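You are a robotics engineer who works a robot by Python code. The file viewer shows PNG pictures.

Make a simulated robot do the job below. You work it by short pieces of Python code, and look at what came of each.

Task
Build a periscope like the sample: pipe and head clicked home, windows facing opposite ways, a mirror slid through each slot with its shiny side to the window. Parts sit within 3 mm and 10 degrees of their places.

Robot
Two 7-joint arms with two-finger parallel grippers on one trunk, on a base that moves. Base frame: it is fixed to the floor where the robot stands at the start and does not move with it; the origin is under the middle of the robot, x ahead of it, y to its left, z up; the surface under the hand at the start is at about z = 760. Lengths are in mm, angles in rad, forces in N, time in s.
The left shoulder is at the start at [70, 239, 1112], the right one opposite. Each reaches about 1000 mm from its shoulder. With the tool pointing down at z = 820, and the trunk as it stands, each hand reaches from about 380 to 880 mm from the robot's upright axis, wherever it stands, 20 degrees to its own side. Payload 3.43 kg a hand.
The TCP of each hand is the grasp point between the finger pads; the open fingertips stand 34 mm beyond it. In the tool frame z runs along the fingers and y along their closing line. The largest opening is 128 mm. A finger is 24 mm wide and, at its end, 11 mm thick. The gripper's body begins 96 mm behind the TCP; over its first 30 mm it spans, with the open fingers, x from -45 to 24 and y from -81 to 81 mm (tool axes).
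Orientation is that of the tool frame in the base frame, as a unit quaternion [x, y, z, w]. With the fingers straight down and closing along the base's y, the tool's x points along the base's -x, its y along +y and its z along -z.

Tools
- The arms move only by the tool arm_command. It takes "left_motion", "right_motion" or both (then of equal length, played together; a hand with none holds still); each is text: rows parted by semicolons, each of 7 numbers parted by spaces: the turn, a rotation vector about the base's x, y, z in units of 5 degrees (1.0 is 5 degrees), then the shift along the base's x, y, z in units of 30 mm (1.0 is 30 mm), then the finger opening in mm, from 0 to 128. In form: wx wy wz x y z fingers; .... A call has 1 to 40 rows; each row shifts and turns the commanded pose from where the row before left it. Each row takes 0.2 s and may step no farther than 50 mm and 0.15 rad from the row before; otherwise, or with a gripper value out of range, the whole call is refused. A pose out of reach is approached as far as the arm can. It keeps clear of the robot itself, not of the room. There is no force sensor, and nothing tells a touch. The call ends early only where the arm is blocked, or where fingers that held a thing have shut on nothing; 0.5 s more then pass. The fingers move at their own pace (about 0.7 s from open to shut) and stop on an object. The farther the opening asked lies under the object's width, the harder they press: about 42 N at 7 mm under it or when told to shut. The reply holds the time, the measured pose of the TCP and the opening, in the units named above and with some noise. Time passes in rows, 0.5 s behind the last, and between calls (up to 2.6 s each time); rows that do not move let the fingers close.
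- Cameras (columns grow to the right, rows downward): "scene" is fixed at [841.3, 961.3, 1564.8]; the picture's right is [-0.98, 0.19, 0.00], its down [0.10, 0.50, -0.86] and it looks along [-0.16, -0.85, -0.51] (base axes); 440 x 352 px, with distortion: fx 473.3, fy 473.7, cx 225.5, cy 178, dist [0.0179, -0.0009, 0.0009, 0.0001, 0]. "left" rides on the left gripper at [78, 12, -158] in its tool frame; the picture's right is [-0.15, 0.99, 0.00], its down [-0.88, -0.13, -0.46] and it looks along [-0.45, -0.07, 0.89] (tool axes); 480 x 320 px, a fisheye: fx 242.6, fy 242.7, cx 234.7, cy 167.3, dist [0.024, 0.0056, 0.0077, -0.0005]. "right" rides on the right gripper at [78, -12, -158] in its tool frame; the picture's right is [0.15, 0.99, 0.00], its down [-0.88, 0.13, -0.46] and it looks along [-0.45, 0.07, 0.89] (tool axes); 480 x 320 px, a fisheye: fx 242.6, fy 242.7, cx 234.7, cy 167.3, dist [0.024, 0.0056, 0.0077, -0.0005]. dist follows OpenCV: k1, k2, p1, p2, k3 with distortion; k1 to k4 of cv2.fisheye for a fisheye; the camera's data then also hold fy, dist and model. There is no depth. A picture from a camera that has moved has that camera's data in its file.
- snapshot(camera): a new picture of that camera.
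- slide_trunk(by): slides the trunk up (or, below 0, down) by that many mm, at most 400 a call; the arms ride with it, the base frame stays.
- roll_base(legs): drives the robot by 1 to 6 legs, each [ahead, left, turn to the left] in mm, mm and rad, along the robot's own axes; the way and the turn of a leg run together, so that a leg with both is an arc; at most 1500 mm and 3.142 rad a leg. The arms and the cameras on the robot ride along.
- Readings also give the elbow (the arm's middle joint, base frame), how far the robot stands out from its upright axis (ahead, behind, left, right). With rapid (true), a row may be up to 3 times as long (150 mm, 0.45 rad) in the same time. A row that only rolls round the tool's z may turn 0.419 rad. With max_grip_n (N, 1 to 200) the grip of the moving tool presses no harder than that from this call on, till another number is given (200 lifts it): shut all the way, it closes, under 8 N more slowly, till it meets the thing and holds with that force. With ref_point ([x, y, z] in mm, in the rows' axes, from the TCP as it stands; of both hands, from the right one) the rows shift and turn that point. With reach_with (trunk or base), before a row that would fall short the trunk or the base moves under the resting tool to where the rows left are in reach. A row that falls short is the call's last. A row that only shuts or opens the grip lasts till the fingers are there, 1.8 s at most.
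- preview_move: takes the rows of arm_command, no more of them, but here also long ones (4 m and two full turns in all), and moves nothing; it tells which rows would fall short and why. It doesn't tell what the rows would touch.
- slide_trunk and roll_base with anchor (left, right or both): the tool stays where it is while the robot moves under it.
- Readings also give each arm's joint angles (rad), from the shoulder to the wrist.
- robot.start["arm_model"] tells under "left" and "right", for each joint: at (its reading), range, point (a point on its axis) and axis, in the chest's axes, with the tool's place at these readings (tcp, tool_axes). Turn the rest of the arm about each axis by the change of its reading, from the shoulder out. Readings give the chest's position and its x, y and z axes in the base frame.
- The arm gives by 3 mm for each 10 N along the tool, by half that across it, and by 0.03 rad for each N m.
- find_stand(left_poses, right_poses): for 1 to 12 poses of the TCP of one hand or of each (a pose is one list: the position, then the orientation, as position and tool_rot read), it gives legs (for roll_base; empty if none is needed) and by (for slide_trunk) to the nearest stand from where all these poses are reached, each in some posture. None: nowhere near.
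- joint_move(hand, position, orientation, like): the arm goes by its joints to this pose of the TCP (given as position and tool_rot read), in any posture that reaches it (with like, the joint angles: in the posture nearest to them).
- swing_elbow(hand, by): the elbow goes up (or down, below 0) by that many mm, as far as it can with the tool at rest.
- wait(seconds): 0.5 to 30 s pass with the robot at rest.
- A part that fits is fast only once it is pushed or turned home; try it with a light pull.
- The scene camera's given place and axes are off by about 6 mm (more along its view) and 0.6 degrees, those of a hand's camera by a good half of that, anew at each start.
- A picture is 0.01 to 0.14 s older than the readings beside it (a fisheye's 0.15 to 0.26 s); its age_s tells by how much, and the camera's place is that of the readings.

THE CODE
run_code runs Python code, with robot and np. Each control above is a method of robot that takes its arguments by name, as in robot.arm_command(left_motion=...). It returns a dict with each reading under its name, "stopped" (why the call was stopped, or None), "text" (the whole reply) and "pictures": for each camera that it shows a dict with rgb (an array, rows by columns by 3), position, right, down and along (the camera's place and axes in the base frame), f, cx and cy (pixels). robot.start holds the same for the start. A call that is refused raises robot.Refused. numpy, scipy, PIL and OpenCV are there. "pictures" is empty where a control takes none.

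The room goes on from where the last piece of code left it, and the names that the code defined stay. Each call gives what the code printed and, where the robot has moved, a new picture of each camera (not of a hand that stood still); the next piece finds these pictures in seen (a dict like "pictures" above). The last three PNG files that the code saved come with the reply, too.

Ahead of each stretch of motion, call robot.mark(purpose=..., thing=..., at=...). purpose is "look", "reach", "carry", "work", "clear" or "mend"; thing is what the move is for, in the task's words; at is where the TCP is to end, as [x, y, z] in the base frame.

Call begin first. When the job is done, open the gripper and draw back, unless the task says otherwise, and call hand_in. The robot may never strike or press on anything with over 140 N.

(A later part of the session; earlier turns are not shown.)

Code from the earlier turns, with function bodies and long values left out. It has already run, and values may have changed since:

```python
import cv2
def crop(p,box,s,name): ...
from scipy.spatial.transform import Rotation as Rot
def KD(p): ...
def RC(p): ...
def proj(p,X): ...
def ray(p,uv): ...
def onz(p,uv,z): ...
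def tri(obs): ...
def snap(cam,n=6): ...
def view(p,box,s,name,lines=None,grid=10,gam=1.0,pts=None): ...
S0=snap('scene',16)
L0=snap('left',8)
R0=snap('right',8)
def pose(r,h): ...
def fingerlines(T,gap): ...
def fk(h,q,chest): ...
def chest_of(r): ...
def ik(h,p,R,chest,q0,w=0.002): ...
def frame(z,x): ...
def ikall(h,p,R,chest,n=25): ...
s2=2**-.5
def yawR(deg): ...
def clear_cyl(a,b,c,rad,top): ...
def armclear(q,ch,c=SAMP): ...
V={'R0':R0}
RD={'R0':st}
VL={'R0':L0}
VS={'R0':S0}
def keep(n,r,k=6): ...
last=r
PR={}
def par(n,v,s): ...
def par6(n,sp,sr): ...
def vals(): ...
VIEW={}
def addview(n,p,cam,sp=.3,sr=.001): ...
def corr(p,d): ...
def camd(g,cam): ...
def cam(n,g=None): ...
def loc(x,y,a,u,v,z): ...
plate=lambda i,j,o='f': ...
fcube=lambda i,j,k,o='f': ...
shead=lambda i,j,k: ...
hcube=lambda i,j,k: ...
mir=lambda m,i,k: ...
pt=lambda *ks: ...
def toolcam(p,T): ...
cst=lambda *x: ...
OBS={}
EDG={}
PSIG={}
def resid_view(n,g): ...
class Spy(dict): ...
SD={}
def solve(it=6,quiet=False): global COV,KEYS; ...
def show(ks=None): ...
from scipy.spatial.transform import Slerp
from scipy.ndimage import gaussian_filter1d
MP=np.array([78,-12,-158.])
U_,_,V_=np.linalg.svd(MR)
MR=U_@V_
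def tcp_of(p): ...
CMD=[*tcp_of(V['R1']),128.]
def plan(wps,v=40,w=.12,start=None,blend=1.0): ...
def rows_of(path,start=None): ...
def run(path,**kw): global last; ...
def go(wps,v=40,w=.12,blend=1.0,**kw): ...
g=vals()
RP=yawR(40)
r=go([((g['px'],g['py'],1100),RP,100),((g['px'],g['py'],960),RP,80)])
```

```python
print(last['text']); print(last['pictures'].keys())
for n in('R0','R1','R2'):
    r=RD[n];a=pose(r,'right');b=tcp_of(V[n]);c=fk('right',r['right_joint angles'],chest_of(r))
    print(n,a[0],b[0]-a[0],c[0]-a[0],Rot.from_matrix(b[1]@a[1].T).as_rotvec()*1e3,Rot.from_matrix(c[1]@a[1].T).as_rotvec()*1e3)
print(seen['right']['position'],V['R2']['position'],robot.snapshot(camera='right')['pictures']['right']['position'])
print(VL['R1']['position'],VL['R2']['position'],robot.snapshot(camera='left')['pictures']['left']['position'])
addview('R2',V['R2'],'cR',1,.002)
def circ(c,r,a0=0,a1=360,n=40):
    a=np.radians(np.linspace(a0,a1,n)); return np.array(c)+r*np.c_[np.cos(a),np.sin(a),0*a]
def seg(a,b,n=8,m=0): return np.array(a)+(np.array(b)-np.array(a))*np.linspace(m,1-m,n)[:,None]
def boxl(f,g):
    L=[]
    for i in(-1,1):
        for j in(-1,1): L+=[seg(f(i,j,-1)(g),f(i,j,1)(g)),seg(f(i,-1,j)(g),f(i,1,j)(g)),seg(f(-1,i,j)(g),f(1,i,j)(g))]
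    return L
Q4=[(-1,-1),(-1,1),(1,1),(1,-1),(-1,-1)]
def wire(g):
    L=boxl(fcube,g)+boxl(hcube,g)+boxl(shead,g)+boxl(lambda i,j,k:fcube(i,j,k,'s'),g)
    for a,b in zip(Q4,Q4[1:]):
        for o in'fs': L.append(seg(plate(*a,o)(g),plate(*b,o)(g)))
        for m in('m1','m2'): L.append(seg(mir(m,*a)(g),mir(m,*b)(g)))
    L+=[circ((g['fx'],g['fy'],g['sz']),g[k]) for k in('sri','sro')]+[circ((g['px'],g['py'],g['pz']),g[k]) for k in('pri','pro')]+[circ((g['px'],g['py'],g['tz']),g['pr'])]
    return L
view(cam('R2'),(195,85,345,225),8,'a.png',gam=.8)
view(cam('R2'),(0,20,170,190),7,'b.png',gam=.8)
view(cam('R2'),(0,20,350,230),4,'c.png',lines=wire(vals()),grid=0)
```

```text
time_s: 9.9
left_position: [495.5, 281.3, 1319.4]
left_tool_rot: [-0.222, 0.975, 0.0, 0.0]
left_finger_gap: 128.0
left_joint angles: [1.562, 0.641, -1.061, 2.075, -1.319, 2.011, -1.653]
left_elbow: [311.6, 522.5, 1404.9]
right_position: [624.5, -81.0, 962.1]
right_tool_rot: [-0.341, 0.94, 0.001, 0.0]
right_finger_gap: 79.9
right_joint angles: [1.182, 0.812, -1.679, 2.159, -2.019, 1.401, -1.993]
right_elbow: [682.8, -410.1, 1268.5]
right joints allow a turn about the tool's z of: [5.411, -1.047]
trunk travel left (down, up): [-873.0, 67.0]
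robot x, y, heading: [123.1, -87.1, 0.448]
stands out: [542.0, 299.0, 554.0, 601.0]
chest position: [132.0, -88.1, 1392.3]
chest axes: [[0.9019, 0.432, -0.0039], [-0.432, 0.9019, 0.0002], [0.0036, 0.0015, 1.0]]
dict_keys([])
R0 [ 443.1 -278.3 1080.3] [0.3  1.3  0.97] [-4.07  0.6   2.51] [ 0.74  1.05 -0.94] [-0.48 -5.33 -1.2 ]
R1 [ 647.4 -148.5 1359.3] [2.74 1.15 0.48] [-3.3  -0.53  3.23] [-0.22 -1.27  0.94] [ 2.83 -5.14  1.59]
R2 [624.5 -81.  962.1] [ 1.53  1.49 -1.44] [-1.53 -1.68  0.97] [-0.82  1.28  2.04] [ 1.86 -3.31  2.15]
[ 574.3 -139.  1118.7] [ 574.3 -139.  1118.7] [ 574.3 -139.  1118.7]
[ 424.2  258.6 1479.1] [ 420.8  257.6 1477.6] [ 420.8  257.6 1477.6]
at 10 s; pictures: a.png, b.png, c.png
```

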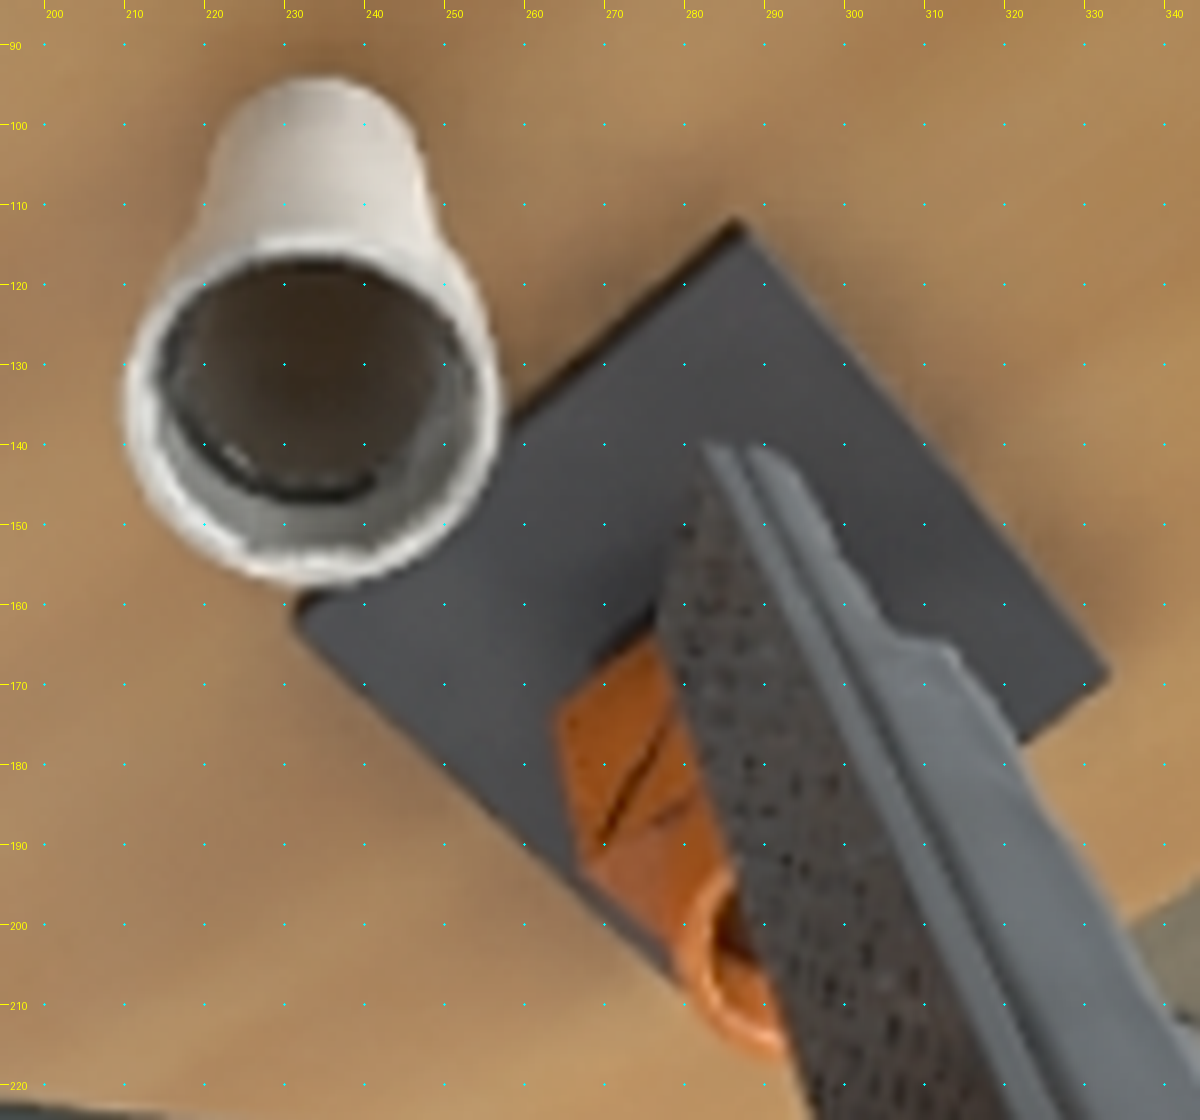

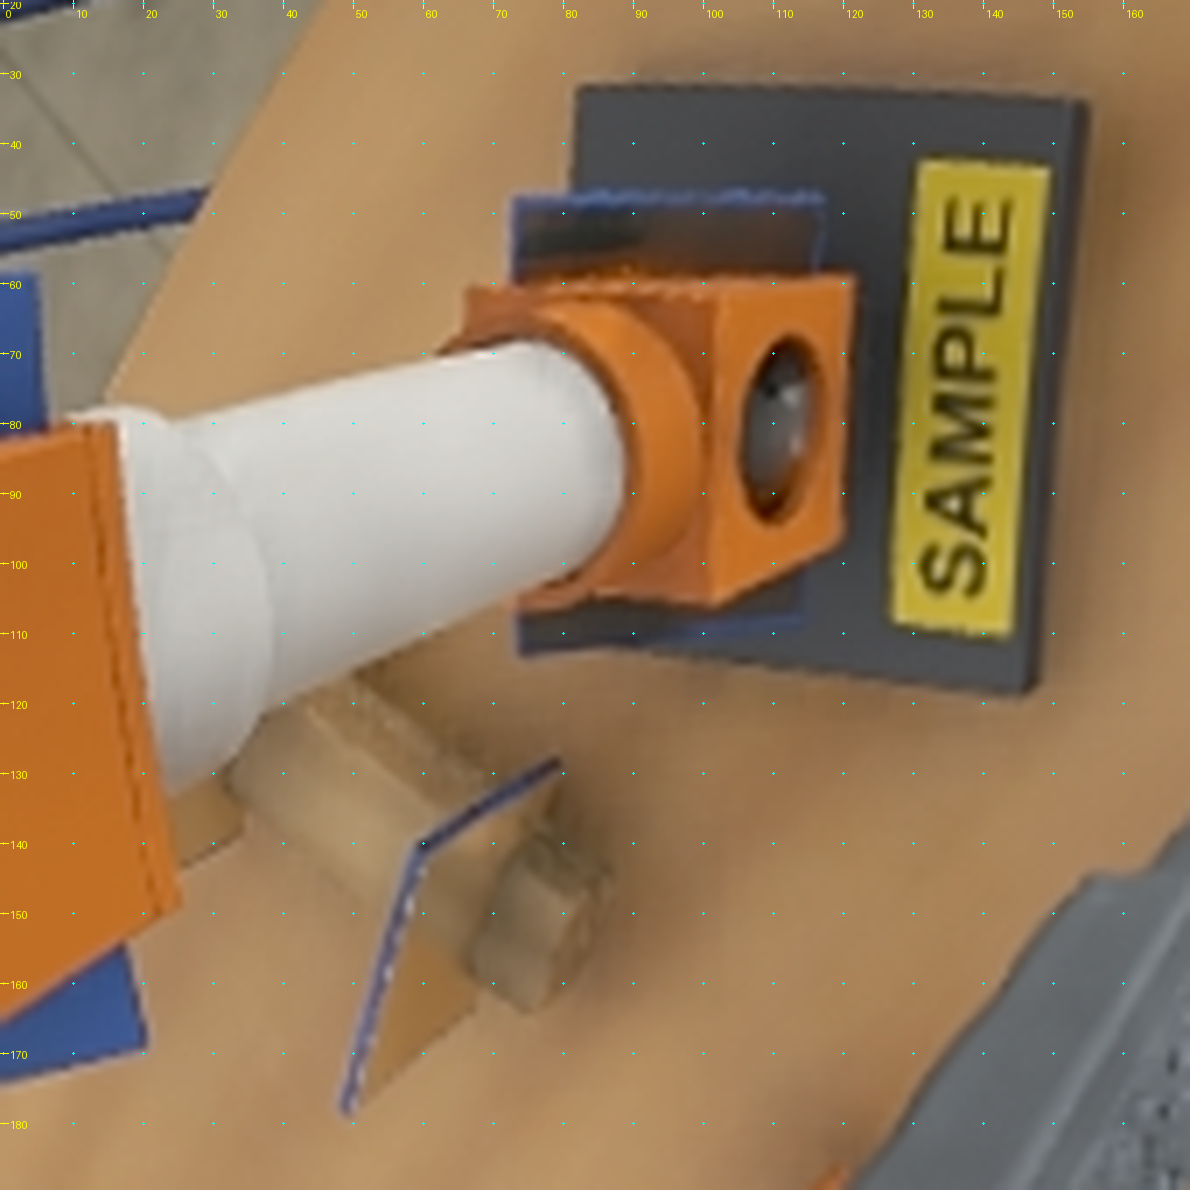

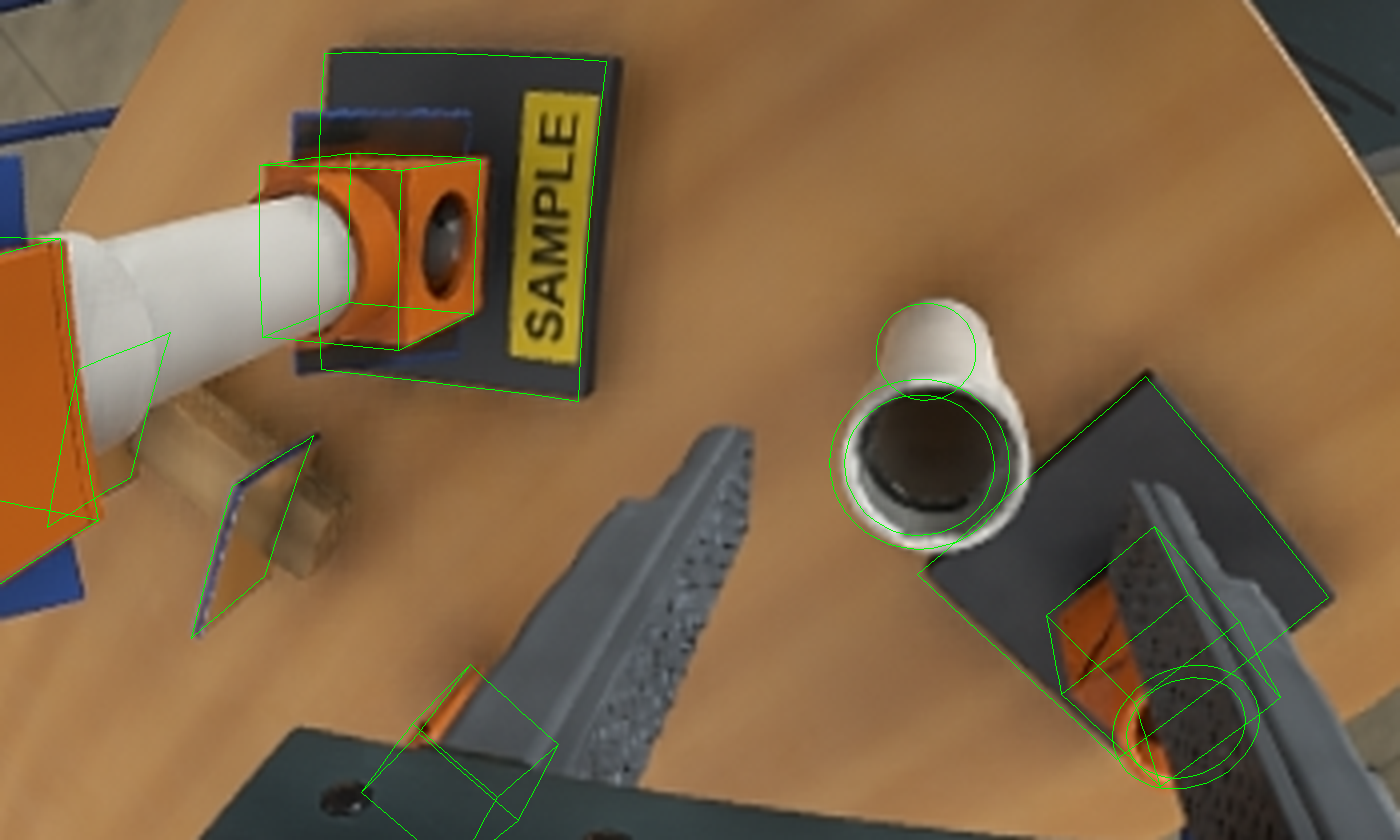

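```python
def avgpose(Ts):
    return np.mean([t[0] for t in Ts],0),Rot.from_matrix(np.array([t[1] for t in Ts])).mean().as_matrix()
def at_pose(p,T):
    q=dict(p);q['position']=T[0]+T[1]@MP;q['right'],q['down'],q['along']=(T[1]@MR).T;return q
CM={}
def addR(n,sp=.8,sr=.0012):
    T=avgpose([pose(RD[n],'right'),tcp_of(V[n])]); addview(n,at_pose(V[n],T),'cR',sp,sr); CM[n]=[np.copy(c) for c in CMD]
    VIEW['T'+n]=(at_pose(V[n],(np.zeros(3),np.eye(3))),'cR')
def tcp(n,g=None):
    g=g or vals(); return tcp_of(corr(VIEW[n][0],camd(g,'v'+n+'_')))
addR('R0',2,.003);addR('R1');addR('R2');addview('L1',VL['R1'],'cL',1.2,.0017);addview('L0',L0,'cL',2,.003)
VIEW['TR']=VIEW['TR1']
OBS['R2']=[(pt('px','py','pz'),(233.5,135.4)),(plate(-1,-1),(287.6,113.7)),(plate(1,-1),(231,162.7)),(plate(-1,1),(333.6,168.7)),(fcube(1,-1,-1),(263.5,173.3)),(fcube(1,-1,1),(267.3,193.7)),
(plate(1,-1,'s'),(81.7,31.6)),(plate(-1,-1,'s'),(152.7,33.8)),(plate(-1,1,'s'),(146.2,119.2)),(fcube(-1,-1,-1,'s'),(121.8,58.8)),(fcube(-1,1,-1,'s'),(120,97)),(fcube(-1,1,1,'s'),(101.2,106.2)),(fcube(-1,-1,1,'s'),(102,61.3)),(fcube(1,-1,1,'s'),(66.2,60.3)),
(shead(-1,1,-1),(25.6,149.2)),(shead(-1,-1,-1),(16,79.6)),(mir('m1',-1,1),(59.2,141)),(mir('m1',1,1),(48.7,179)),(mir('m1',-1,-1),(79.6,128.2))]
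solve()
from scipy.ndimage import map_coordinates
def edge(view_,key,f,search=2.0,sg=.5,mode='grad',minc=6):
    g=vals();c=cam(view_,g);uv=proj(c,f(g));t=np.gradient(uv,axis=0);t/=np.linalg.norm(t,axis=1)[:,None];nr=np.c_[-t[:,1],t[:,0]]
    s=np.arange(-search-1.5,search+1.51,.1); im=c['rgb'].astype(float); keep_=[];out=[]
    prof=0
    for o in(-.7,0,.7):
        P=uv[:,None]+nr[:,None]*s[None,:,None]+t[:,None]*o
        prof=prof+np.stack([map_coordinates(im[...,k],[P[...,1],P[...,0]],order=3,mode='nearest') for k in range(3)],-1)/3
    if mode=='grad': sc=np.linalg.norm(gaussian_filter1d(prof,5,axis=1,order=1),axis=2)*10
    elif mode=='dark': sc=gaussian_filter1d(prof[...,0],6,axis=1,order=2)*100
    elif mode=='blue': sc=-gaussian_filter1d(prof[...,2]-prof[...,0],10,axis=1,order=2)*100
    for i in range(len(uv)):
        a=np.where(abs(s)<=search+1e-6,sc[i],-1e9);j=a.argmax()
        if abs(s[j])<search-.05 and a[j]>minc: keep_.append(i);out.append(uv[i]+nr[i]*s[j])
    if not keep_: print('no edge',key); EDG.pop(view_+key,None); return
    EDG[view_+key]=(view_,(lambda g,f=f,k=keep_:f(g)[k]),np.array(out),nr[keep_],sg)
def epts(v): return np.concatenate([e[2] for e in EDG.values() if e[0] in(v,'T'+v)]+[np.zeros((0,2))])
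E=lambda a,b,t0=.1,t1=.9,n=6:(lambda g:a(g)+(b(g)-a(g))*np.linspace(t0,t1,n)[:,None])
C=lambda c,r,a0=0,a1=345,n=24:(lambda g:circ(c(g),g[r],a0,a1,n))
for it in range(2):
    edge('R2','po',C(pt('px','py','pz'),'pro',-70,150,16));edge('R2','pi',C(pt('px','py','pz'),'pri'),1.5)
    edge('R2','pb',C(pt('px','py','tz'),'pr',150,300,10))
    edge('R1','pi',C(pt('px','py','pz'),'pri',0,330,12),1);edge('R1','si',C(pt('fx','fy','sz'),'sri',0,330,12),1.2)
    edge('L0','si',C(pt('fx','fy','sz'),'sri',0,330,12),1.5)
    solve(3)
show()
print(tcp('R2'))
view(cam('R2'),(195,85,345,225),8,'a.png',lines=wire(vals()),pts=epts('R2'))
view(cam('R2'),(0,20,170,190),6,'b.png',lines=wire(vals()))
```

```text
{'S': 0.4, 'L0': 0.44, 'R0': 0.69, 'R1': 0.55, 'L1': 0.62, 'TR': 0.58, 'TL': 0.89, 'R2': 0.38}
{'S': 0.39, 'L0': 0.53, 'R0': 0.78, 'R1': 0.61, 'L1': 0.62, 'TR': 0.57, 'TL': 0.87, 'R2': 0.49}
{'S': 0.39, 'L0': 0.52, 'R0': 0.8, 'R1': 0.69, 'L1': 0.62, 'TR': 0.57, 'TL': 0.87, 'R2': 0.66}
cS0 2.6±4.3; cS3 -0.0040±0.0032; cS1 3.0±4.2; cS4 0.0006±0.0033; cS2 1.4±3.6; cS5 -0.0039±0.0026; cL0 3.8±0.7; cL3 -0.0075±0.0032; cL1 2.3±0.7; cL4 0.0018±0.0026; cL2 6.5±0.8; cL5 -0.0065±0.0024; cR0 1.4±0.5; cR3 0.0011±0.0018; cR1 1.1±0.5; cR4 -0.0008±0.0020; cR2 0.1±0.8; cR5 0.0012±0.0024; tz 757.8±1.7; fx 629.6±0.9; fy 45.7±0.8; fa 0.0386±0.0048; plx 117.9±0.6; ply 128.1±0.6; plz 773.0±1.5; a 52.9±0.5; ay 54.2±0.4; ah 54.1±0.7; fz 827.1±1.3; sz 874.1±1.3; sri 20.2±0.2; sro 24.0±3.0; sx 724.5±1.0; sy -244.2±0.9; sa -0.9014±0.0049; shz 1039.5±1.2; px 629.3±0.8; py -77.6±0.7; pz 888.2±1.6; pro 24.1±0.2; pri 20.5±0.2; pr 19.7±0.4; hx 896.7±1.4; hy -92.3±1.6; ha -0.0415±0.0207; hz 830.9±1.8; ml 85.1±1.0; mw 60.0±1.4; mz 826.1±1.7; m1x 885.2±1.6; m1y -230.6±1.3; m1a 0.1929±0.0141; m2x 902.9±1.6; m2y -319.3±1.9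; m2a 0.1818±0.0290; t1x 463.6±1.4; t1y 186.0±1.4; t2x 446.9±1.5; t2y -404.9±1.9
(array([626.18, -81.09, 961.2 ]), array([[-0.77, -0.64, -0.  ],
       [-0.64,  0.77,  0.  ],
       [-0.  ,  0.  , -1.  ]]))
at 10 s; pictures: a.png, b.png
```

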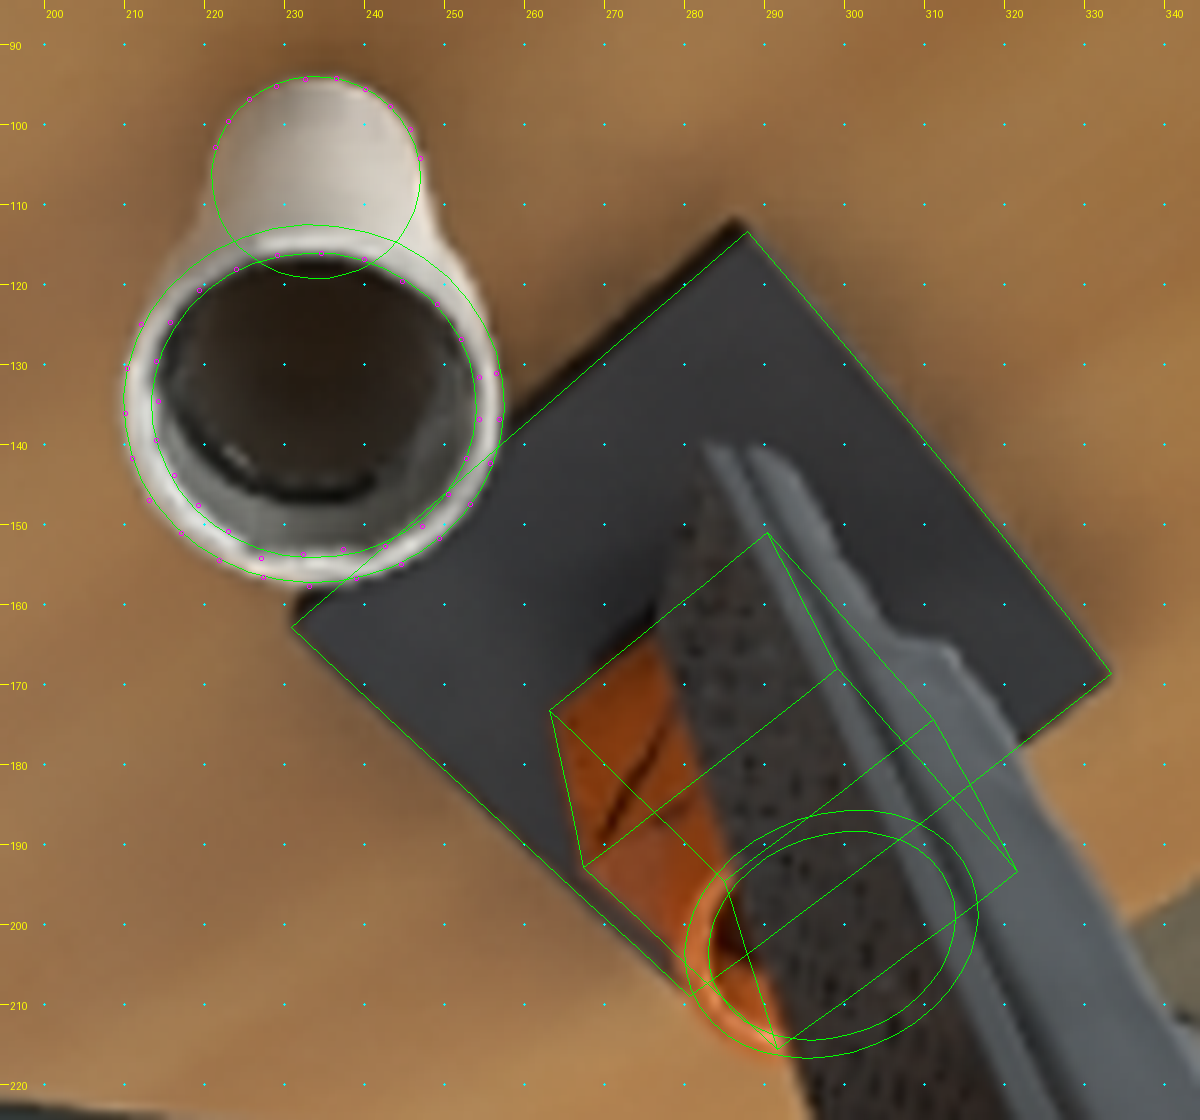

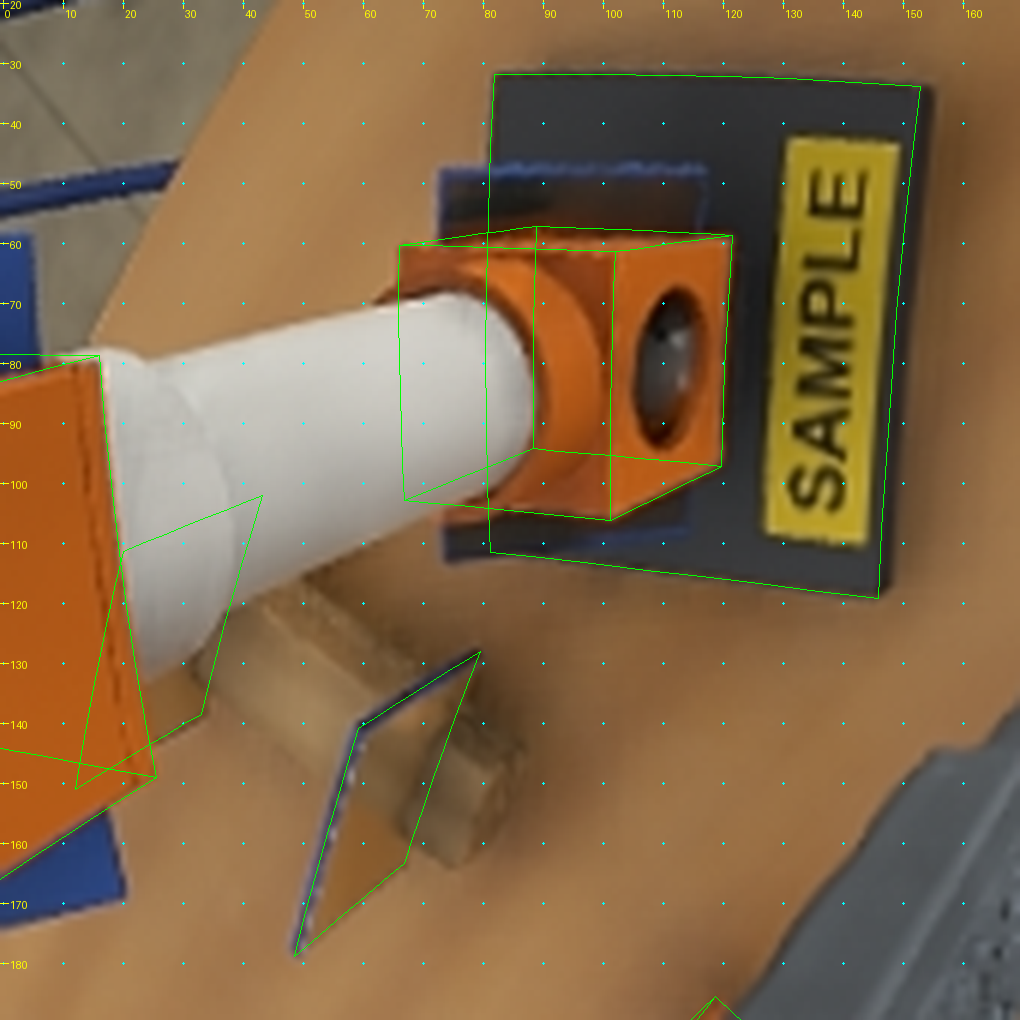

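```python
def sync(n,rot=False):
    T=tcp(n); CMD[0]=T[0].copy()
    if rot: CMD[1]=T[1].copy()
sync('R2'); g=vals()
robot.mark(purpose='reach',thing='pipe',at=[g['px'],g['py'],882])
r=go([((g['px'],g['py'],930),RP,72),((g['px'],g['py'],882),RP,64)],v=25)
keep('R3',r);addR('R3');print(tcp('R3')[0],tcp_of(V['R3'])[0])
view(cam('R3'),(170,70,390,240),6,'a.png',lines=wire(vals()),gam=.8)
view(cam('R3'),(0,0,170,200),6,'b.png',lines=wire(vals()),gam=.8)
```

```text
t 11.9 stopped None | cmd [629.33 -77.59 882.  ] read-cmd [-0.33  1.49 -0.3 ] mrad [-1.88 -0.68 -0.25] gap 62.6
   q [1.066, 0.759, -1.724, 2.009, -2.14, 1.3, -2.033] elbow [673.9, -395.0, 1226.2] chest [132.0, -88.0, 1392.3]
[629.18 -76.02 881.64] [629.37 -75.94 881.59]
at 12 s; pictures: scene, right, a.png, b.png
```

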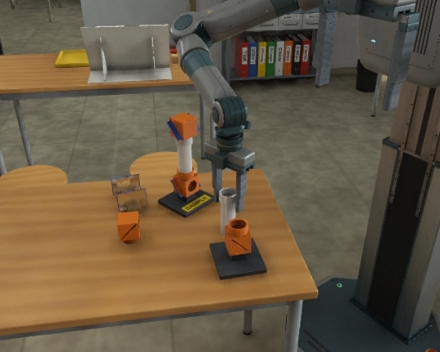

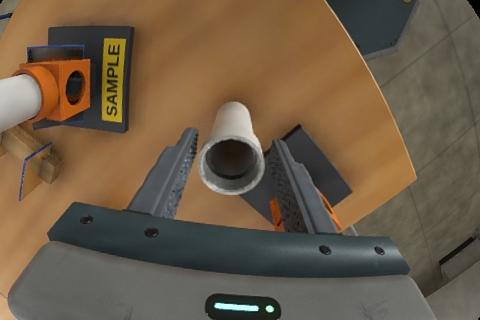

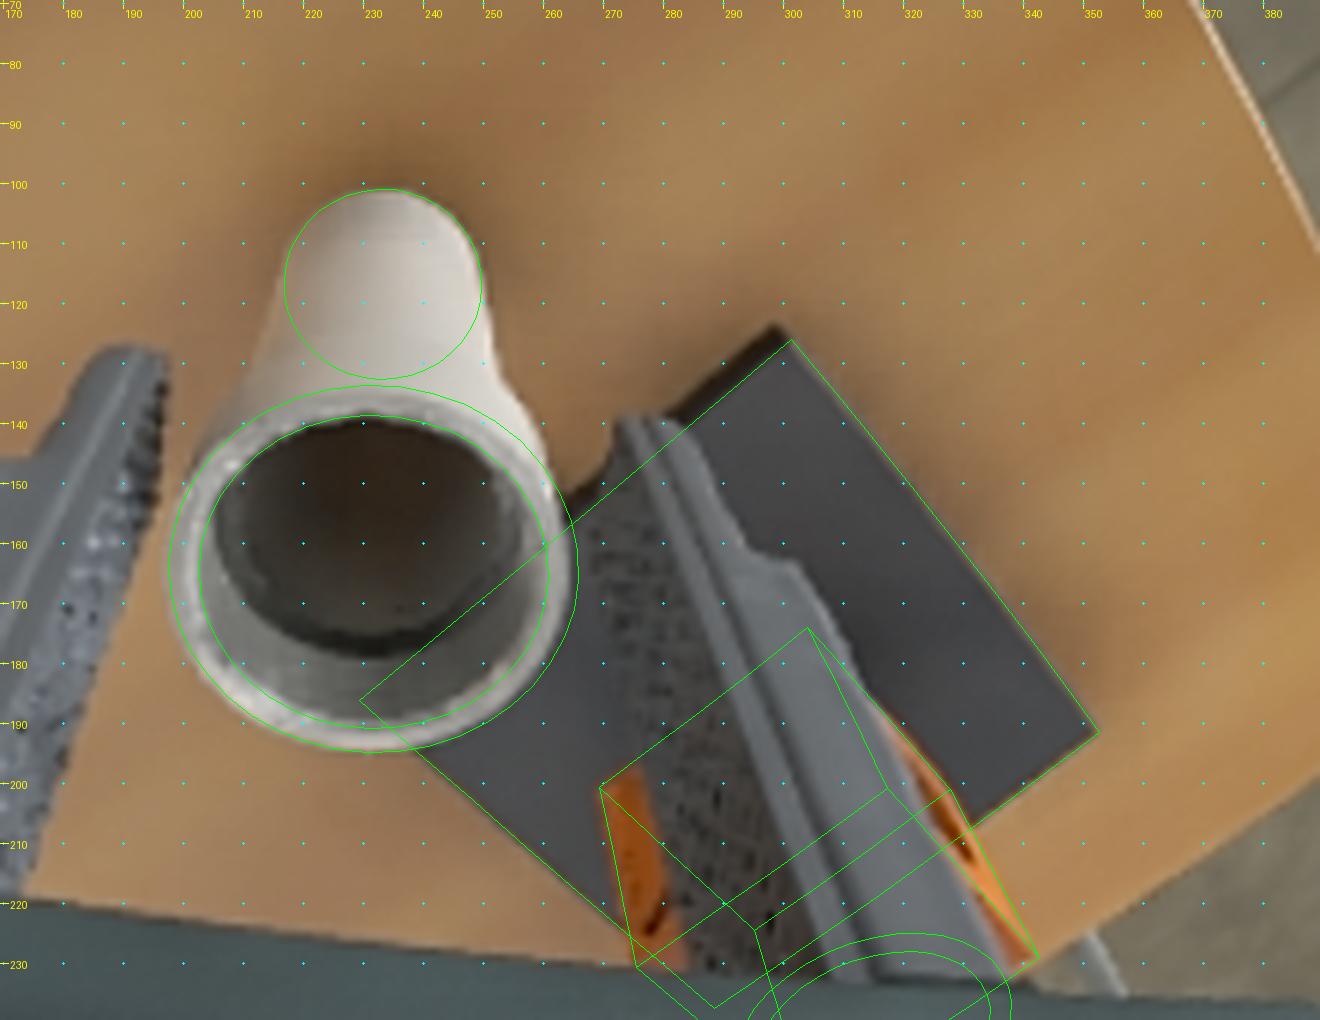

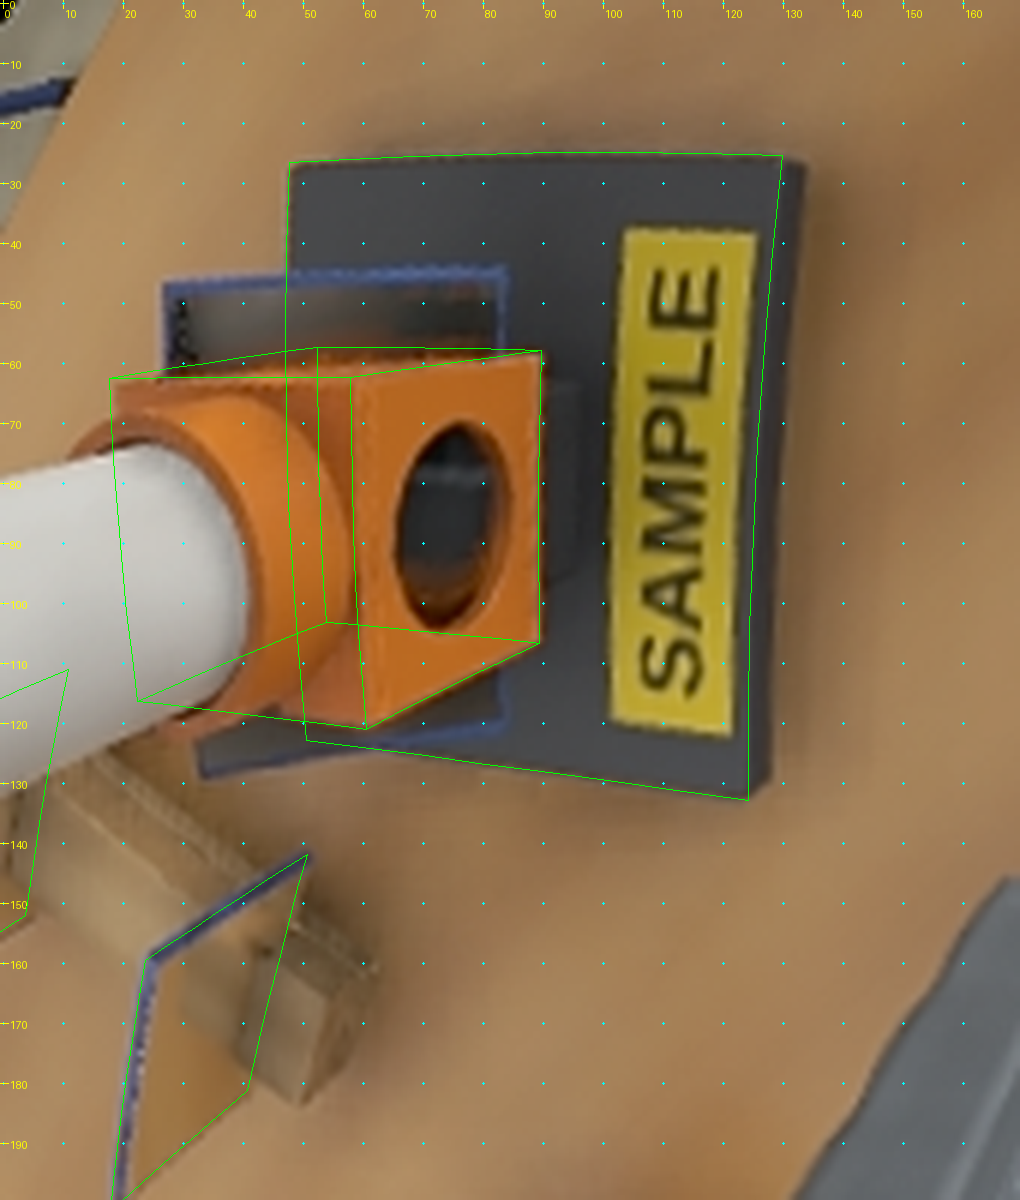

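```python
PR['a'][1:]=[54,1];PR['ay'][1:]=[54,1];PR['ah'][1:]=[54,1]
par('smu',0,3);par('smn',0,3);par('smd',0,3)
# sample's lower mirror (shiny face): i along slot (up), j along length
smir=lambda i,j:(lambda g:loc(g['sx'],g['sy'],g['sa'],s2*(i*g['mw']/2+g['smu']-g['smn']),j*g['ml']/2+g['smd'],g['fz']+s2*(i*g['mw']/2+g['smu']+g['smn'])))
OBS['R3']=[(plate(-1,-1),(301,125.8)),(plate(-1,1),(352.5,191.2)),(fcube(1,-1,-1),(269,200.6)),(fcube(-1,1,1),(342.5,229)),
(plate(1,-1,'s'),(47.8,26.8)),(plate(-1,-1,'s'),(130,25.5)),(plate(-1,1,'s'),(124,132.8)),(fcube(-1,-1,-1,'s'),(89.9,57.8)),(fcube(-1,1,-1,'s'),(89.6,106.6)),(fcube(-1,1,1,'s'),(60.4,121)),(fcube(1,-1,1,'s'),(17.9,62.8)),
(mir('m1',-1,1),(24.3,159.2)),(mir('m1',-1,-1),(51.3,142)),(smir(1,-1),(26.4,46.3)),(smir(-1,-1),(84.2,43.7)),(smir(1,1),(32.6,129.3)),(smir(-1,1),(84,121.2))]
OBS['R2']+=[(smir(1,-1),(72.4,47.3)),(smir(-1,-1),(117.6,47.2)),(smir(1,1),(73.3,113.4)),(smir(-1,1),(114.5,108.5))]
solve(3)
for it in range(2):
    edge('R3','po',C(pt('px','py','pz'),'pro',-60,140,16));edge('R3','pi',C(pt('px','py','pz'),'pri',0,340,18),1.5)
    edge('R3','pb',C(pt('px','py','tz'),'pr',150,300,10))
    for v in('R2','R3'):
        edge(v,'p1',E(plate(-1,-1),plate(-1,1)));edge(v,'p2',E(plate(1,-1),plate(1,1),.2,.6,4))
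    solve(3)
show()
g=vals();T=tcp('R3');print(T[0],T[1].T@(pt('px','py','pz')(g)-T[0]),T[1].T@(pt('px','py','tz')(g)-T[0]))
```

```text
{'S': 0.38, 'L0': 0.53, 'R0': 0.8, 'R1': 0.7, 'L1': 0.63, 'TR': 0.57, 'TL': 0.88, 'R2': 0.64, 'R3': 0.26}
{'S': 0.39, 'L0': 0.53, 'R0': 0.8, 'R1': 0.7, 'L1': 0.64, 'TR': 0.57, 'TL': 0.87, 'R2': 0.63, 'R3': 0.58}
{'S': 0.39, 'L0': 0.53, 'R0': 0.79, 'R1': 0.68, 'L1': 0.64, 'TR': 0.57, 'TL': 0.87, 'R2': 0.66, 'R3': 0.57}
cS0 2.4±4.2; cS3 -0.0040±0.0031; cS1 3.3±4.1; cS4 0.0004±0.0033; cS2 1.0±3.5; cS5 -0.0039±0.0026; cL0 3.8±0.7; cL3 -0.0076±0.0031; cL1 2.2±0.7; cL4 0.0018±0.0026; cL2 6.5±0.8; cL5 -0.0064±0.0024; cR0 1.5±0.5; cR3 0.0014±0.0016; cR1 1.1±0.4; cR4 -0.0011±0.0017; cR2 0.1±0.8; cR5 0.0010±0.0023; tz 757.5±1.6; fx 630.0±0.7; fy 45.7±0.7; fa 0.0407±0.0039; plx 118.2±0.4; ply 128.2±0.5; plz 772.7±1.2; a 53.1±0.4; ay 54.3±0.3; ah 54.3±0.5; fz 826.8±1.1; sz 873.7±1.2; sri 20.2±0.2; sro 24.0±3.0; sx 724.7±0.9; sy -244.5±0.8; sa -0.9020±0.0038; shz 1039.2±1.1; px 629.7±0.7; py -77.7±0.6; pz 887.1±1.3; pro 24.2±0.2; pri 20.4±0.1; pr 19.9±0.3; hx 897.1±1.2; hy -92.5±1.6; ha -0.0413±0.0206; hz 830.4±1.7; ml 85.5±0.6; mw 60.1±0.6; mz 825.5±1.5; m1x 885.6±1.4; m1y -230.7±1.2; m1a 0.1894±0.0125; m2x 903.4±1.5; m2y -319.8±1.8; m2a 0.1812±0.0286; t1x 463.7±1.3; t1y 186.1±1.4; t2x 447.0±1.5; t2y -405.2±1.8; smu -0.7±0.4; smn -0.5±1.8; smd 0.2±0.4
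[628.77 -75.89 882.13] [ 0.46 -1.94 -4.97] [  0.28  -1.47 124.62]
at 12 s; pictures: none, as the robot has not moved
```

```python
sync('R3');g=vals()
p=np.array([g['px'],g['py'],882])
r=run([(p,RP,56),(p,RP,36)])
if 42<r['right_finger_gap']<52:
    robot.mark(purpose='carry',thing='pipe',at=[g['fx'],g['fy'],1012])
    r=go([((g['px'],g['py'],960),RP,36),((g['fx'],g['fy']-65,1026),RP,36),((g['fx'],g['fy'],1026),RP,36),((g['fx'],g['fy'],1012),RP,36)],v=30,blend=.7)
    keep('R4',r);addR('R4');print(tcp('R4')[0],tcp_of(V['R4'])[0])
    view(cam('R4'),(170,55,300,205),8,'a.png',lines=wire(vals())[:12]+wire(vals())[48:-3],gam=.8)
    view(cam('R4'),(170,55,300,205),8,'b.png',gam=.8)
    view(VS['R4'],(195,120,275,285),7,'c.png')
```

```text
t 12.5 stopped None | cmd [629.66 -77.65 882.  ] read-cmd [ 0.24 -0.75  0.9 ] mrad [-3.76 -1.37 -0.25] gap 46.5
   q [1.066, 0.764, -1.724, 2.009, -2.138, 1.299, -2.037] elbow [672.3, -398.5, 1227.5] chest [132.1, -88.1, 1392.3]
t 15.1 stopped None | cmd [ 629.97   45.7  1012.  ] read-cmd [ 0.73 -2.3   1.1 ] mrad [ 1.88  0.68 -0.25] gap 46.6
   q [1.283, 0.529, -1.609, 1.981, -1.878, 1.501, -1.927] elbow [706.9, -285.4, 1283.7] chest [132.9, -87.0, 1393.3]
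[ 630.67   44.46 1013.1 ] [ 630.63   45.52 1013.11]
at 15 s; pictures: scene, right, a.png, b.png, c.png
```

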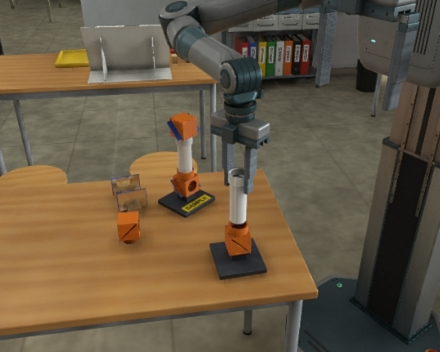

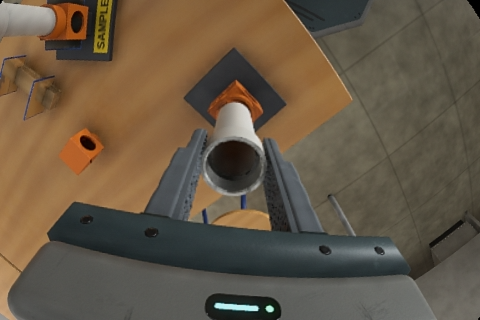

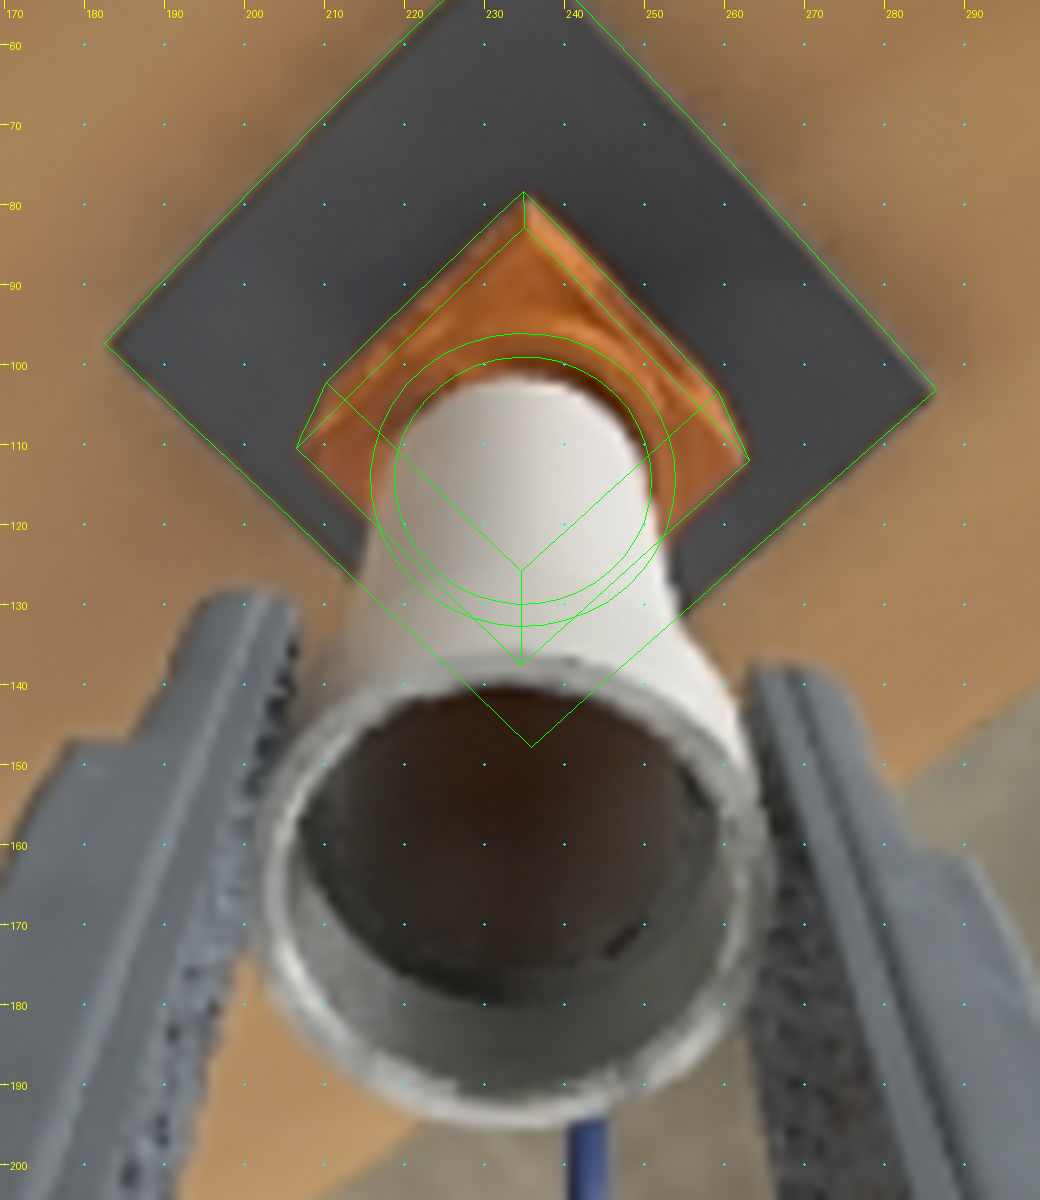

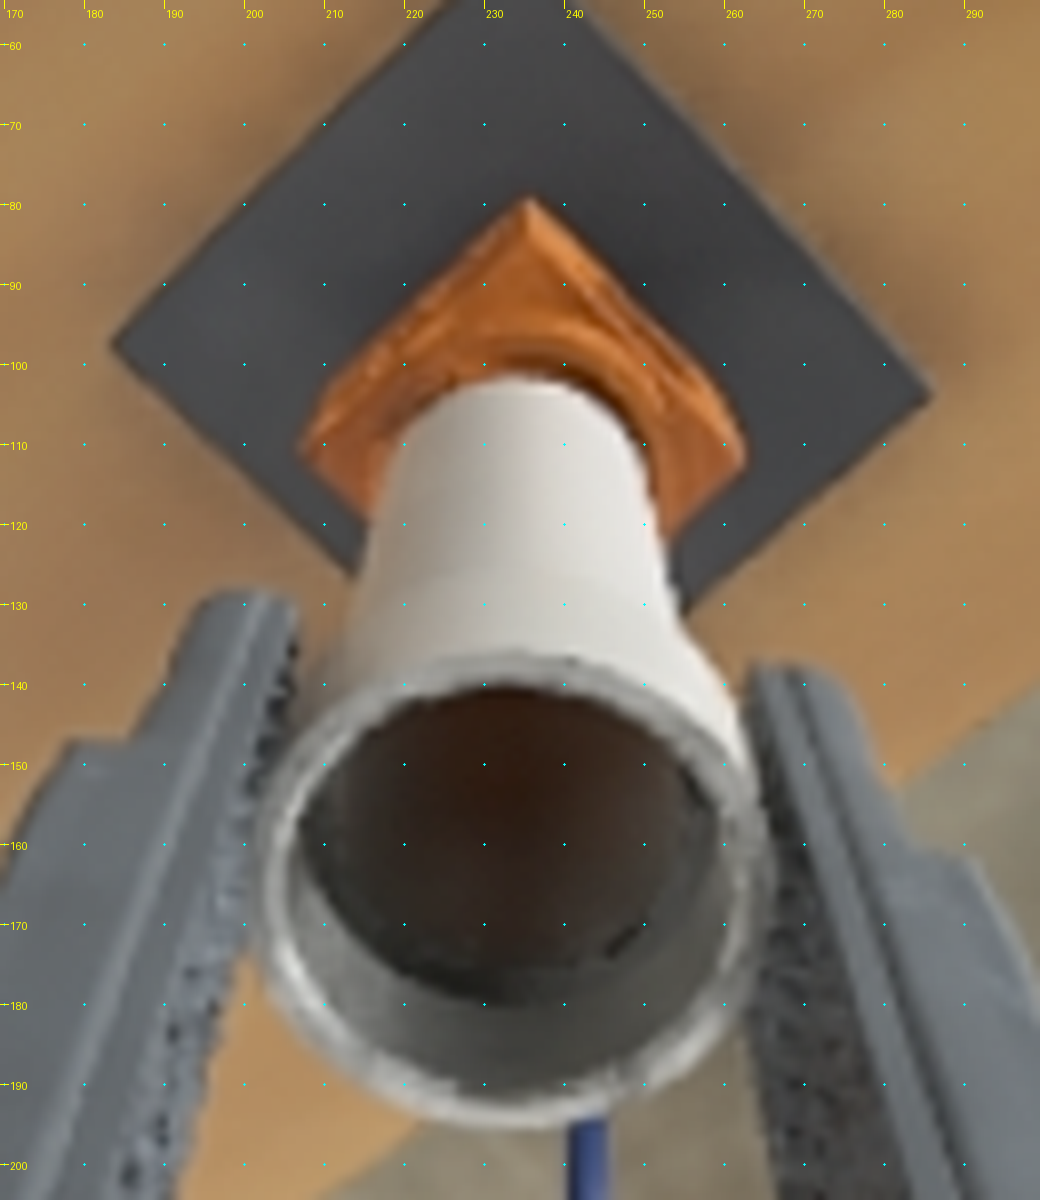

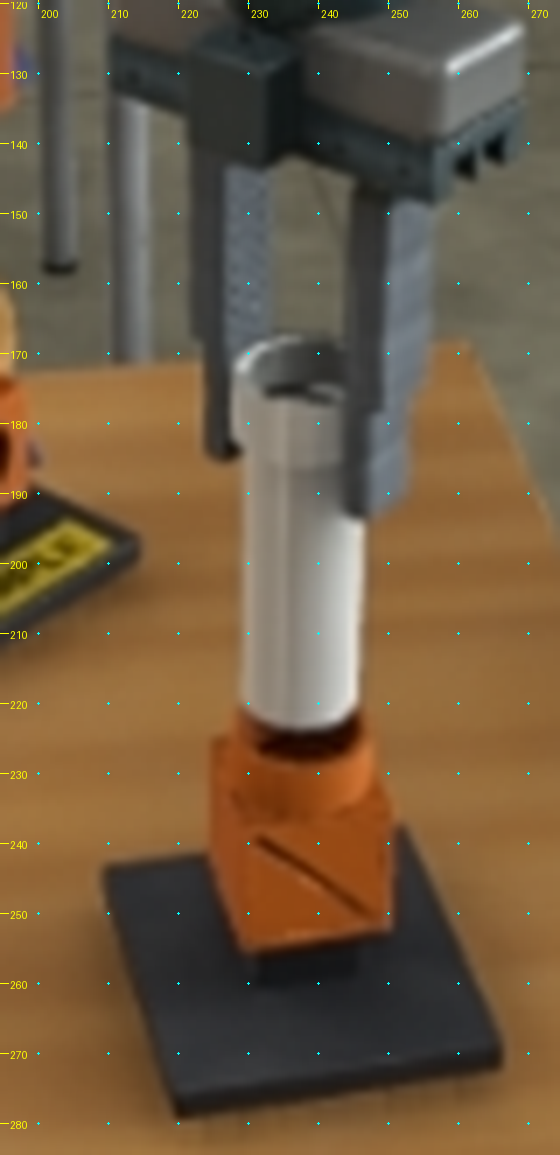

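```python
par('ipx',0,3);par('ipy',0,3);par('itx',0,3);par('ity',0,.3);par('itz',-5,1)
for it in range(2):
    edge('R4','p1',E(plate(-1,-1),plate(-1,1)));edge('R4','p2',E(plate(1,-1),plate(1,1),.08,.45,4));edge('R4','p3',E(plate(-1,-1),plate(1,-1)));edge('R4','p4',E(plate(-1,1),plate(1,1),.08,.5,4))
    edge('R4','c1',E(fcube(1,-1,1),fcube(1,1,1),.08,.25,3));edge('R4','c2',E(fcube(-1,1,1),fcube(1,1,1),.08,.25,3));edge('R4','c3',E(fcube(-1,-1,-1),fcube(-1,1,-1)));edge('R4','c4',E(fcube(-1,-1,-1),fcube(1,-1,-1)))
    edge('TR4','pb',lambda g:circ((g['ipx'],g['ipy'],g['itz']+g['pz']-g['tz']),g['pr'],-75,75,12))
    edge('TR4','po',lambda g:circ((g['itx'],g['ity'],g['itz']),g['pro'],80,280,14))
    solve(3,True)
show('ipx ipy itx ity itz fx fy fa sz pz tz pr cR0 cR1 cR2')
g=vals();T=tcp('R4');b=T[0]+T[1]@[g['ipx'],g['ipy'],g['itz']+g['pz']-g['tz']];print(T[0],'pipe bottom',b,'top',T[0]+T[1]@[g['itx'],g['ity'],g['itz']])
view(cam('R4'),(200,75,270,135),14,'a.png',lines=[circ(b,g['pr']),circ((b[0],b[1],g['sz']),g['sri'])],gam=.8,pts=epts('R4'))
view(cam('R4'),(0,0,125,185),7,'b.png',lines=wire(g),gam=.8)
view(cam('R4'),(0,45,115,185),9,'c.png',gam=.8)
```

```text
ipx -0.2±0.5; ipy -0.0±0.4; itx -0.6±0.7; ity -0.0339±0.2288; itz -4.7±0.9; fx 629.8±0.6; fy 45.7±0.6; fa 0.0405±0.0036; sz 873.9±1.2; pz 887.6±1.1; tz 757.9±1.5; pr 19.9±0.3; cR0 1.5±0.4; cR1 1.3±0.4; cR2 -0.1±0.8
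[ 630.45   44.11 1013.11] pipe bottom [630.52  44.45 888.11] top [ 630.96   44.48 1017.79]
at 15 s; pictures: a.png, b.png, c.png
```

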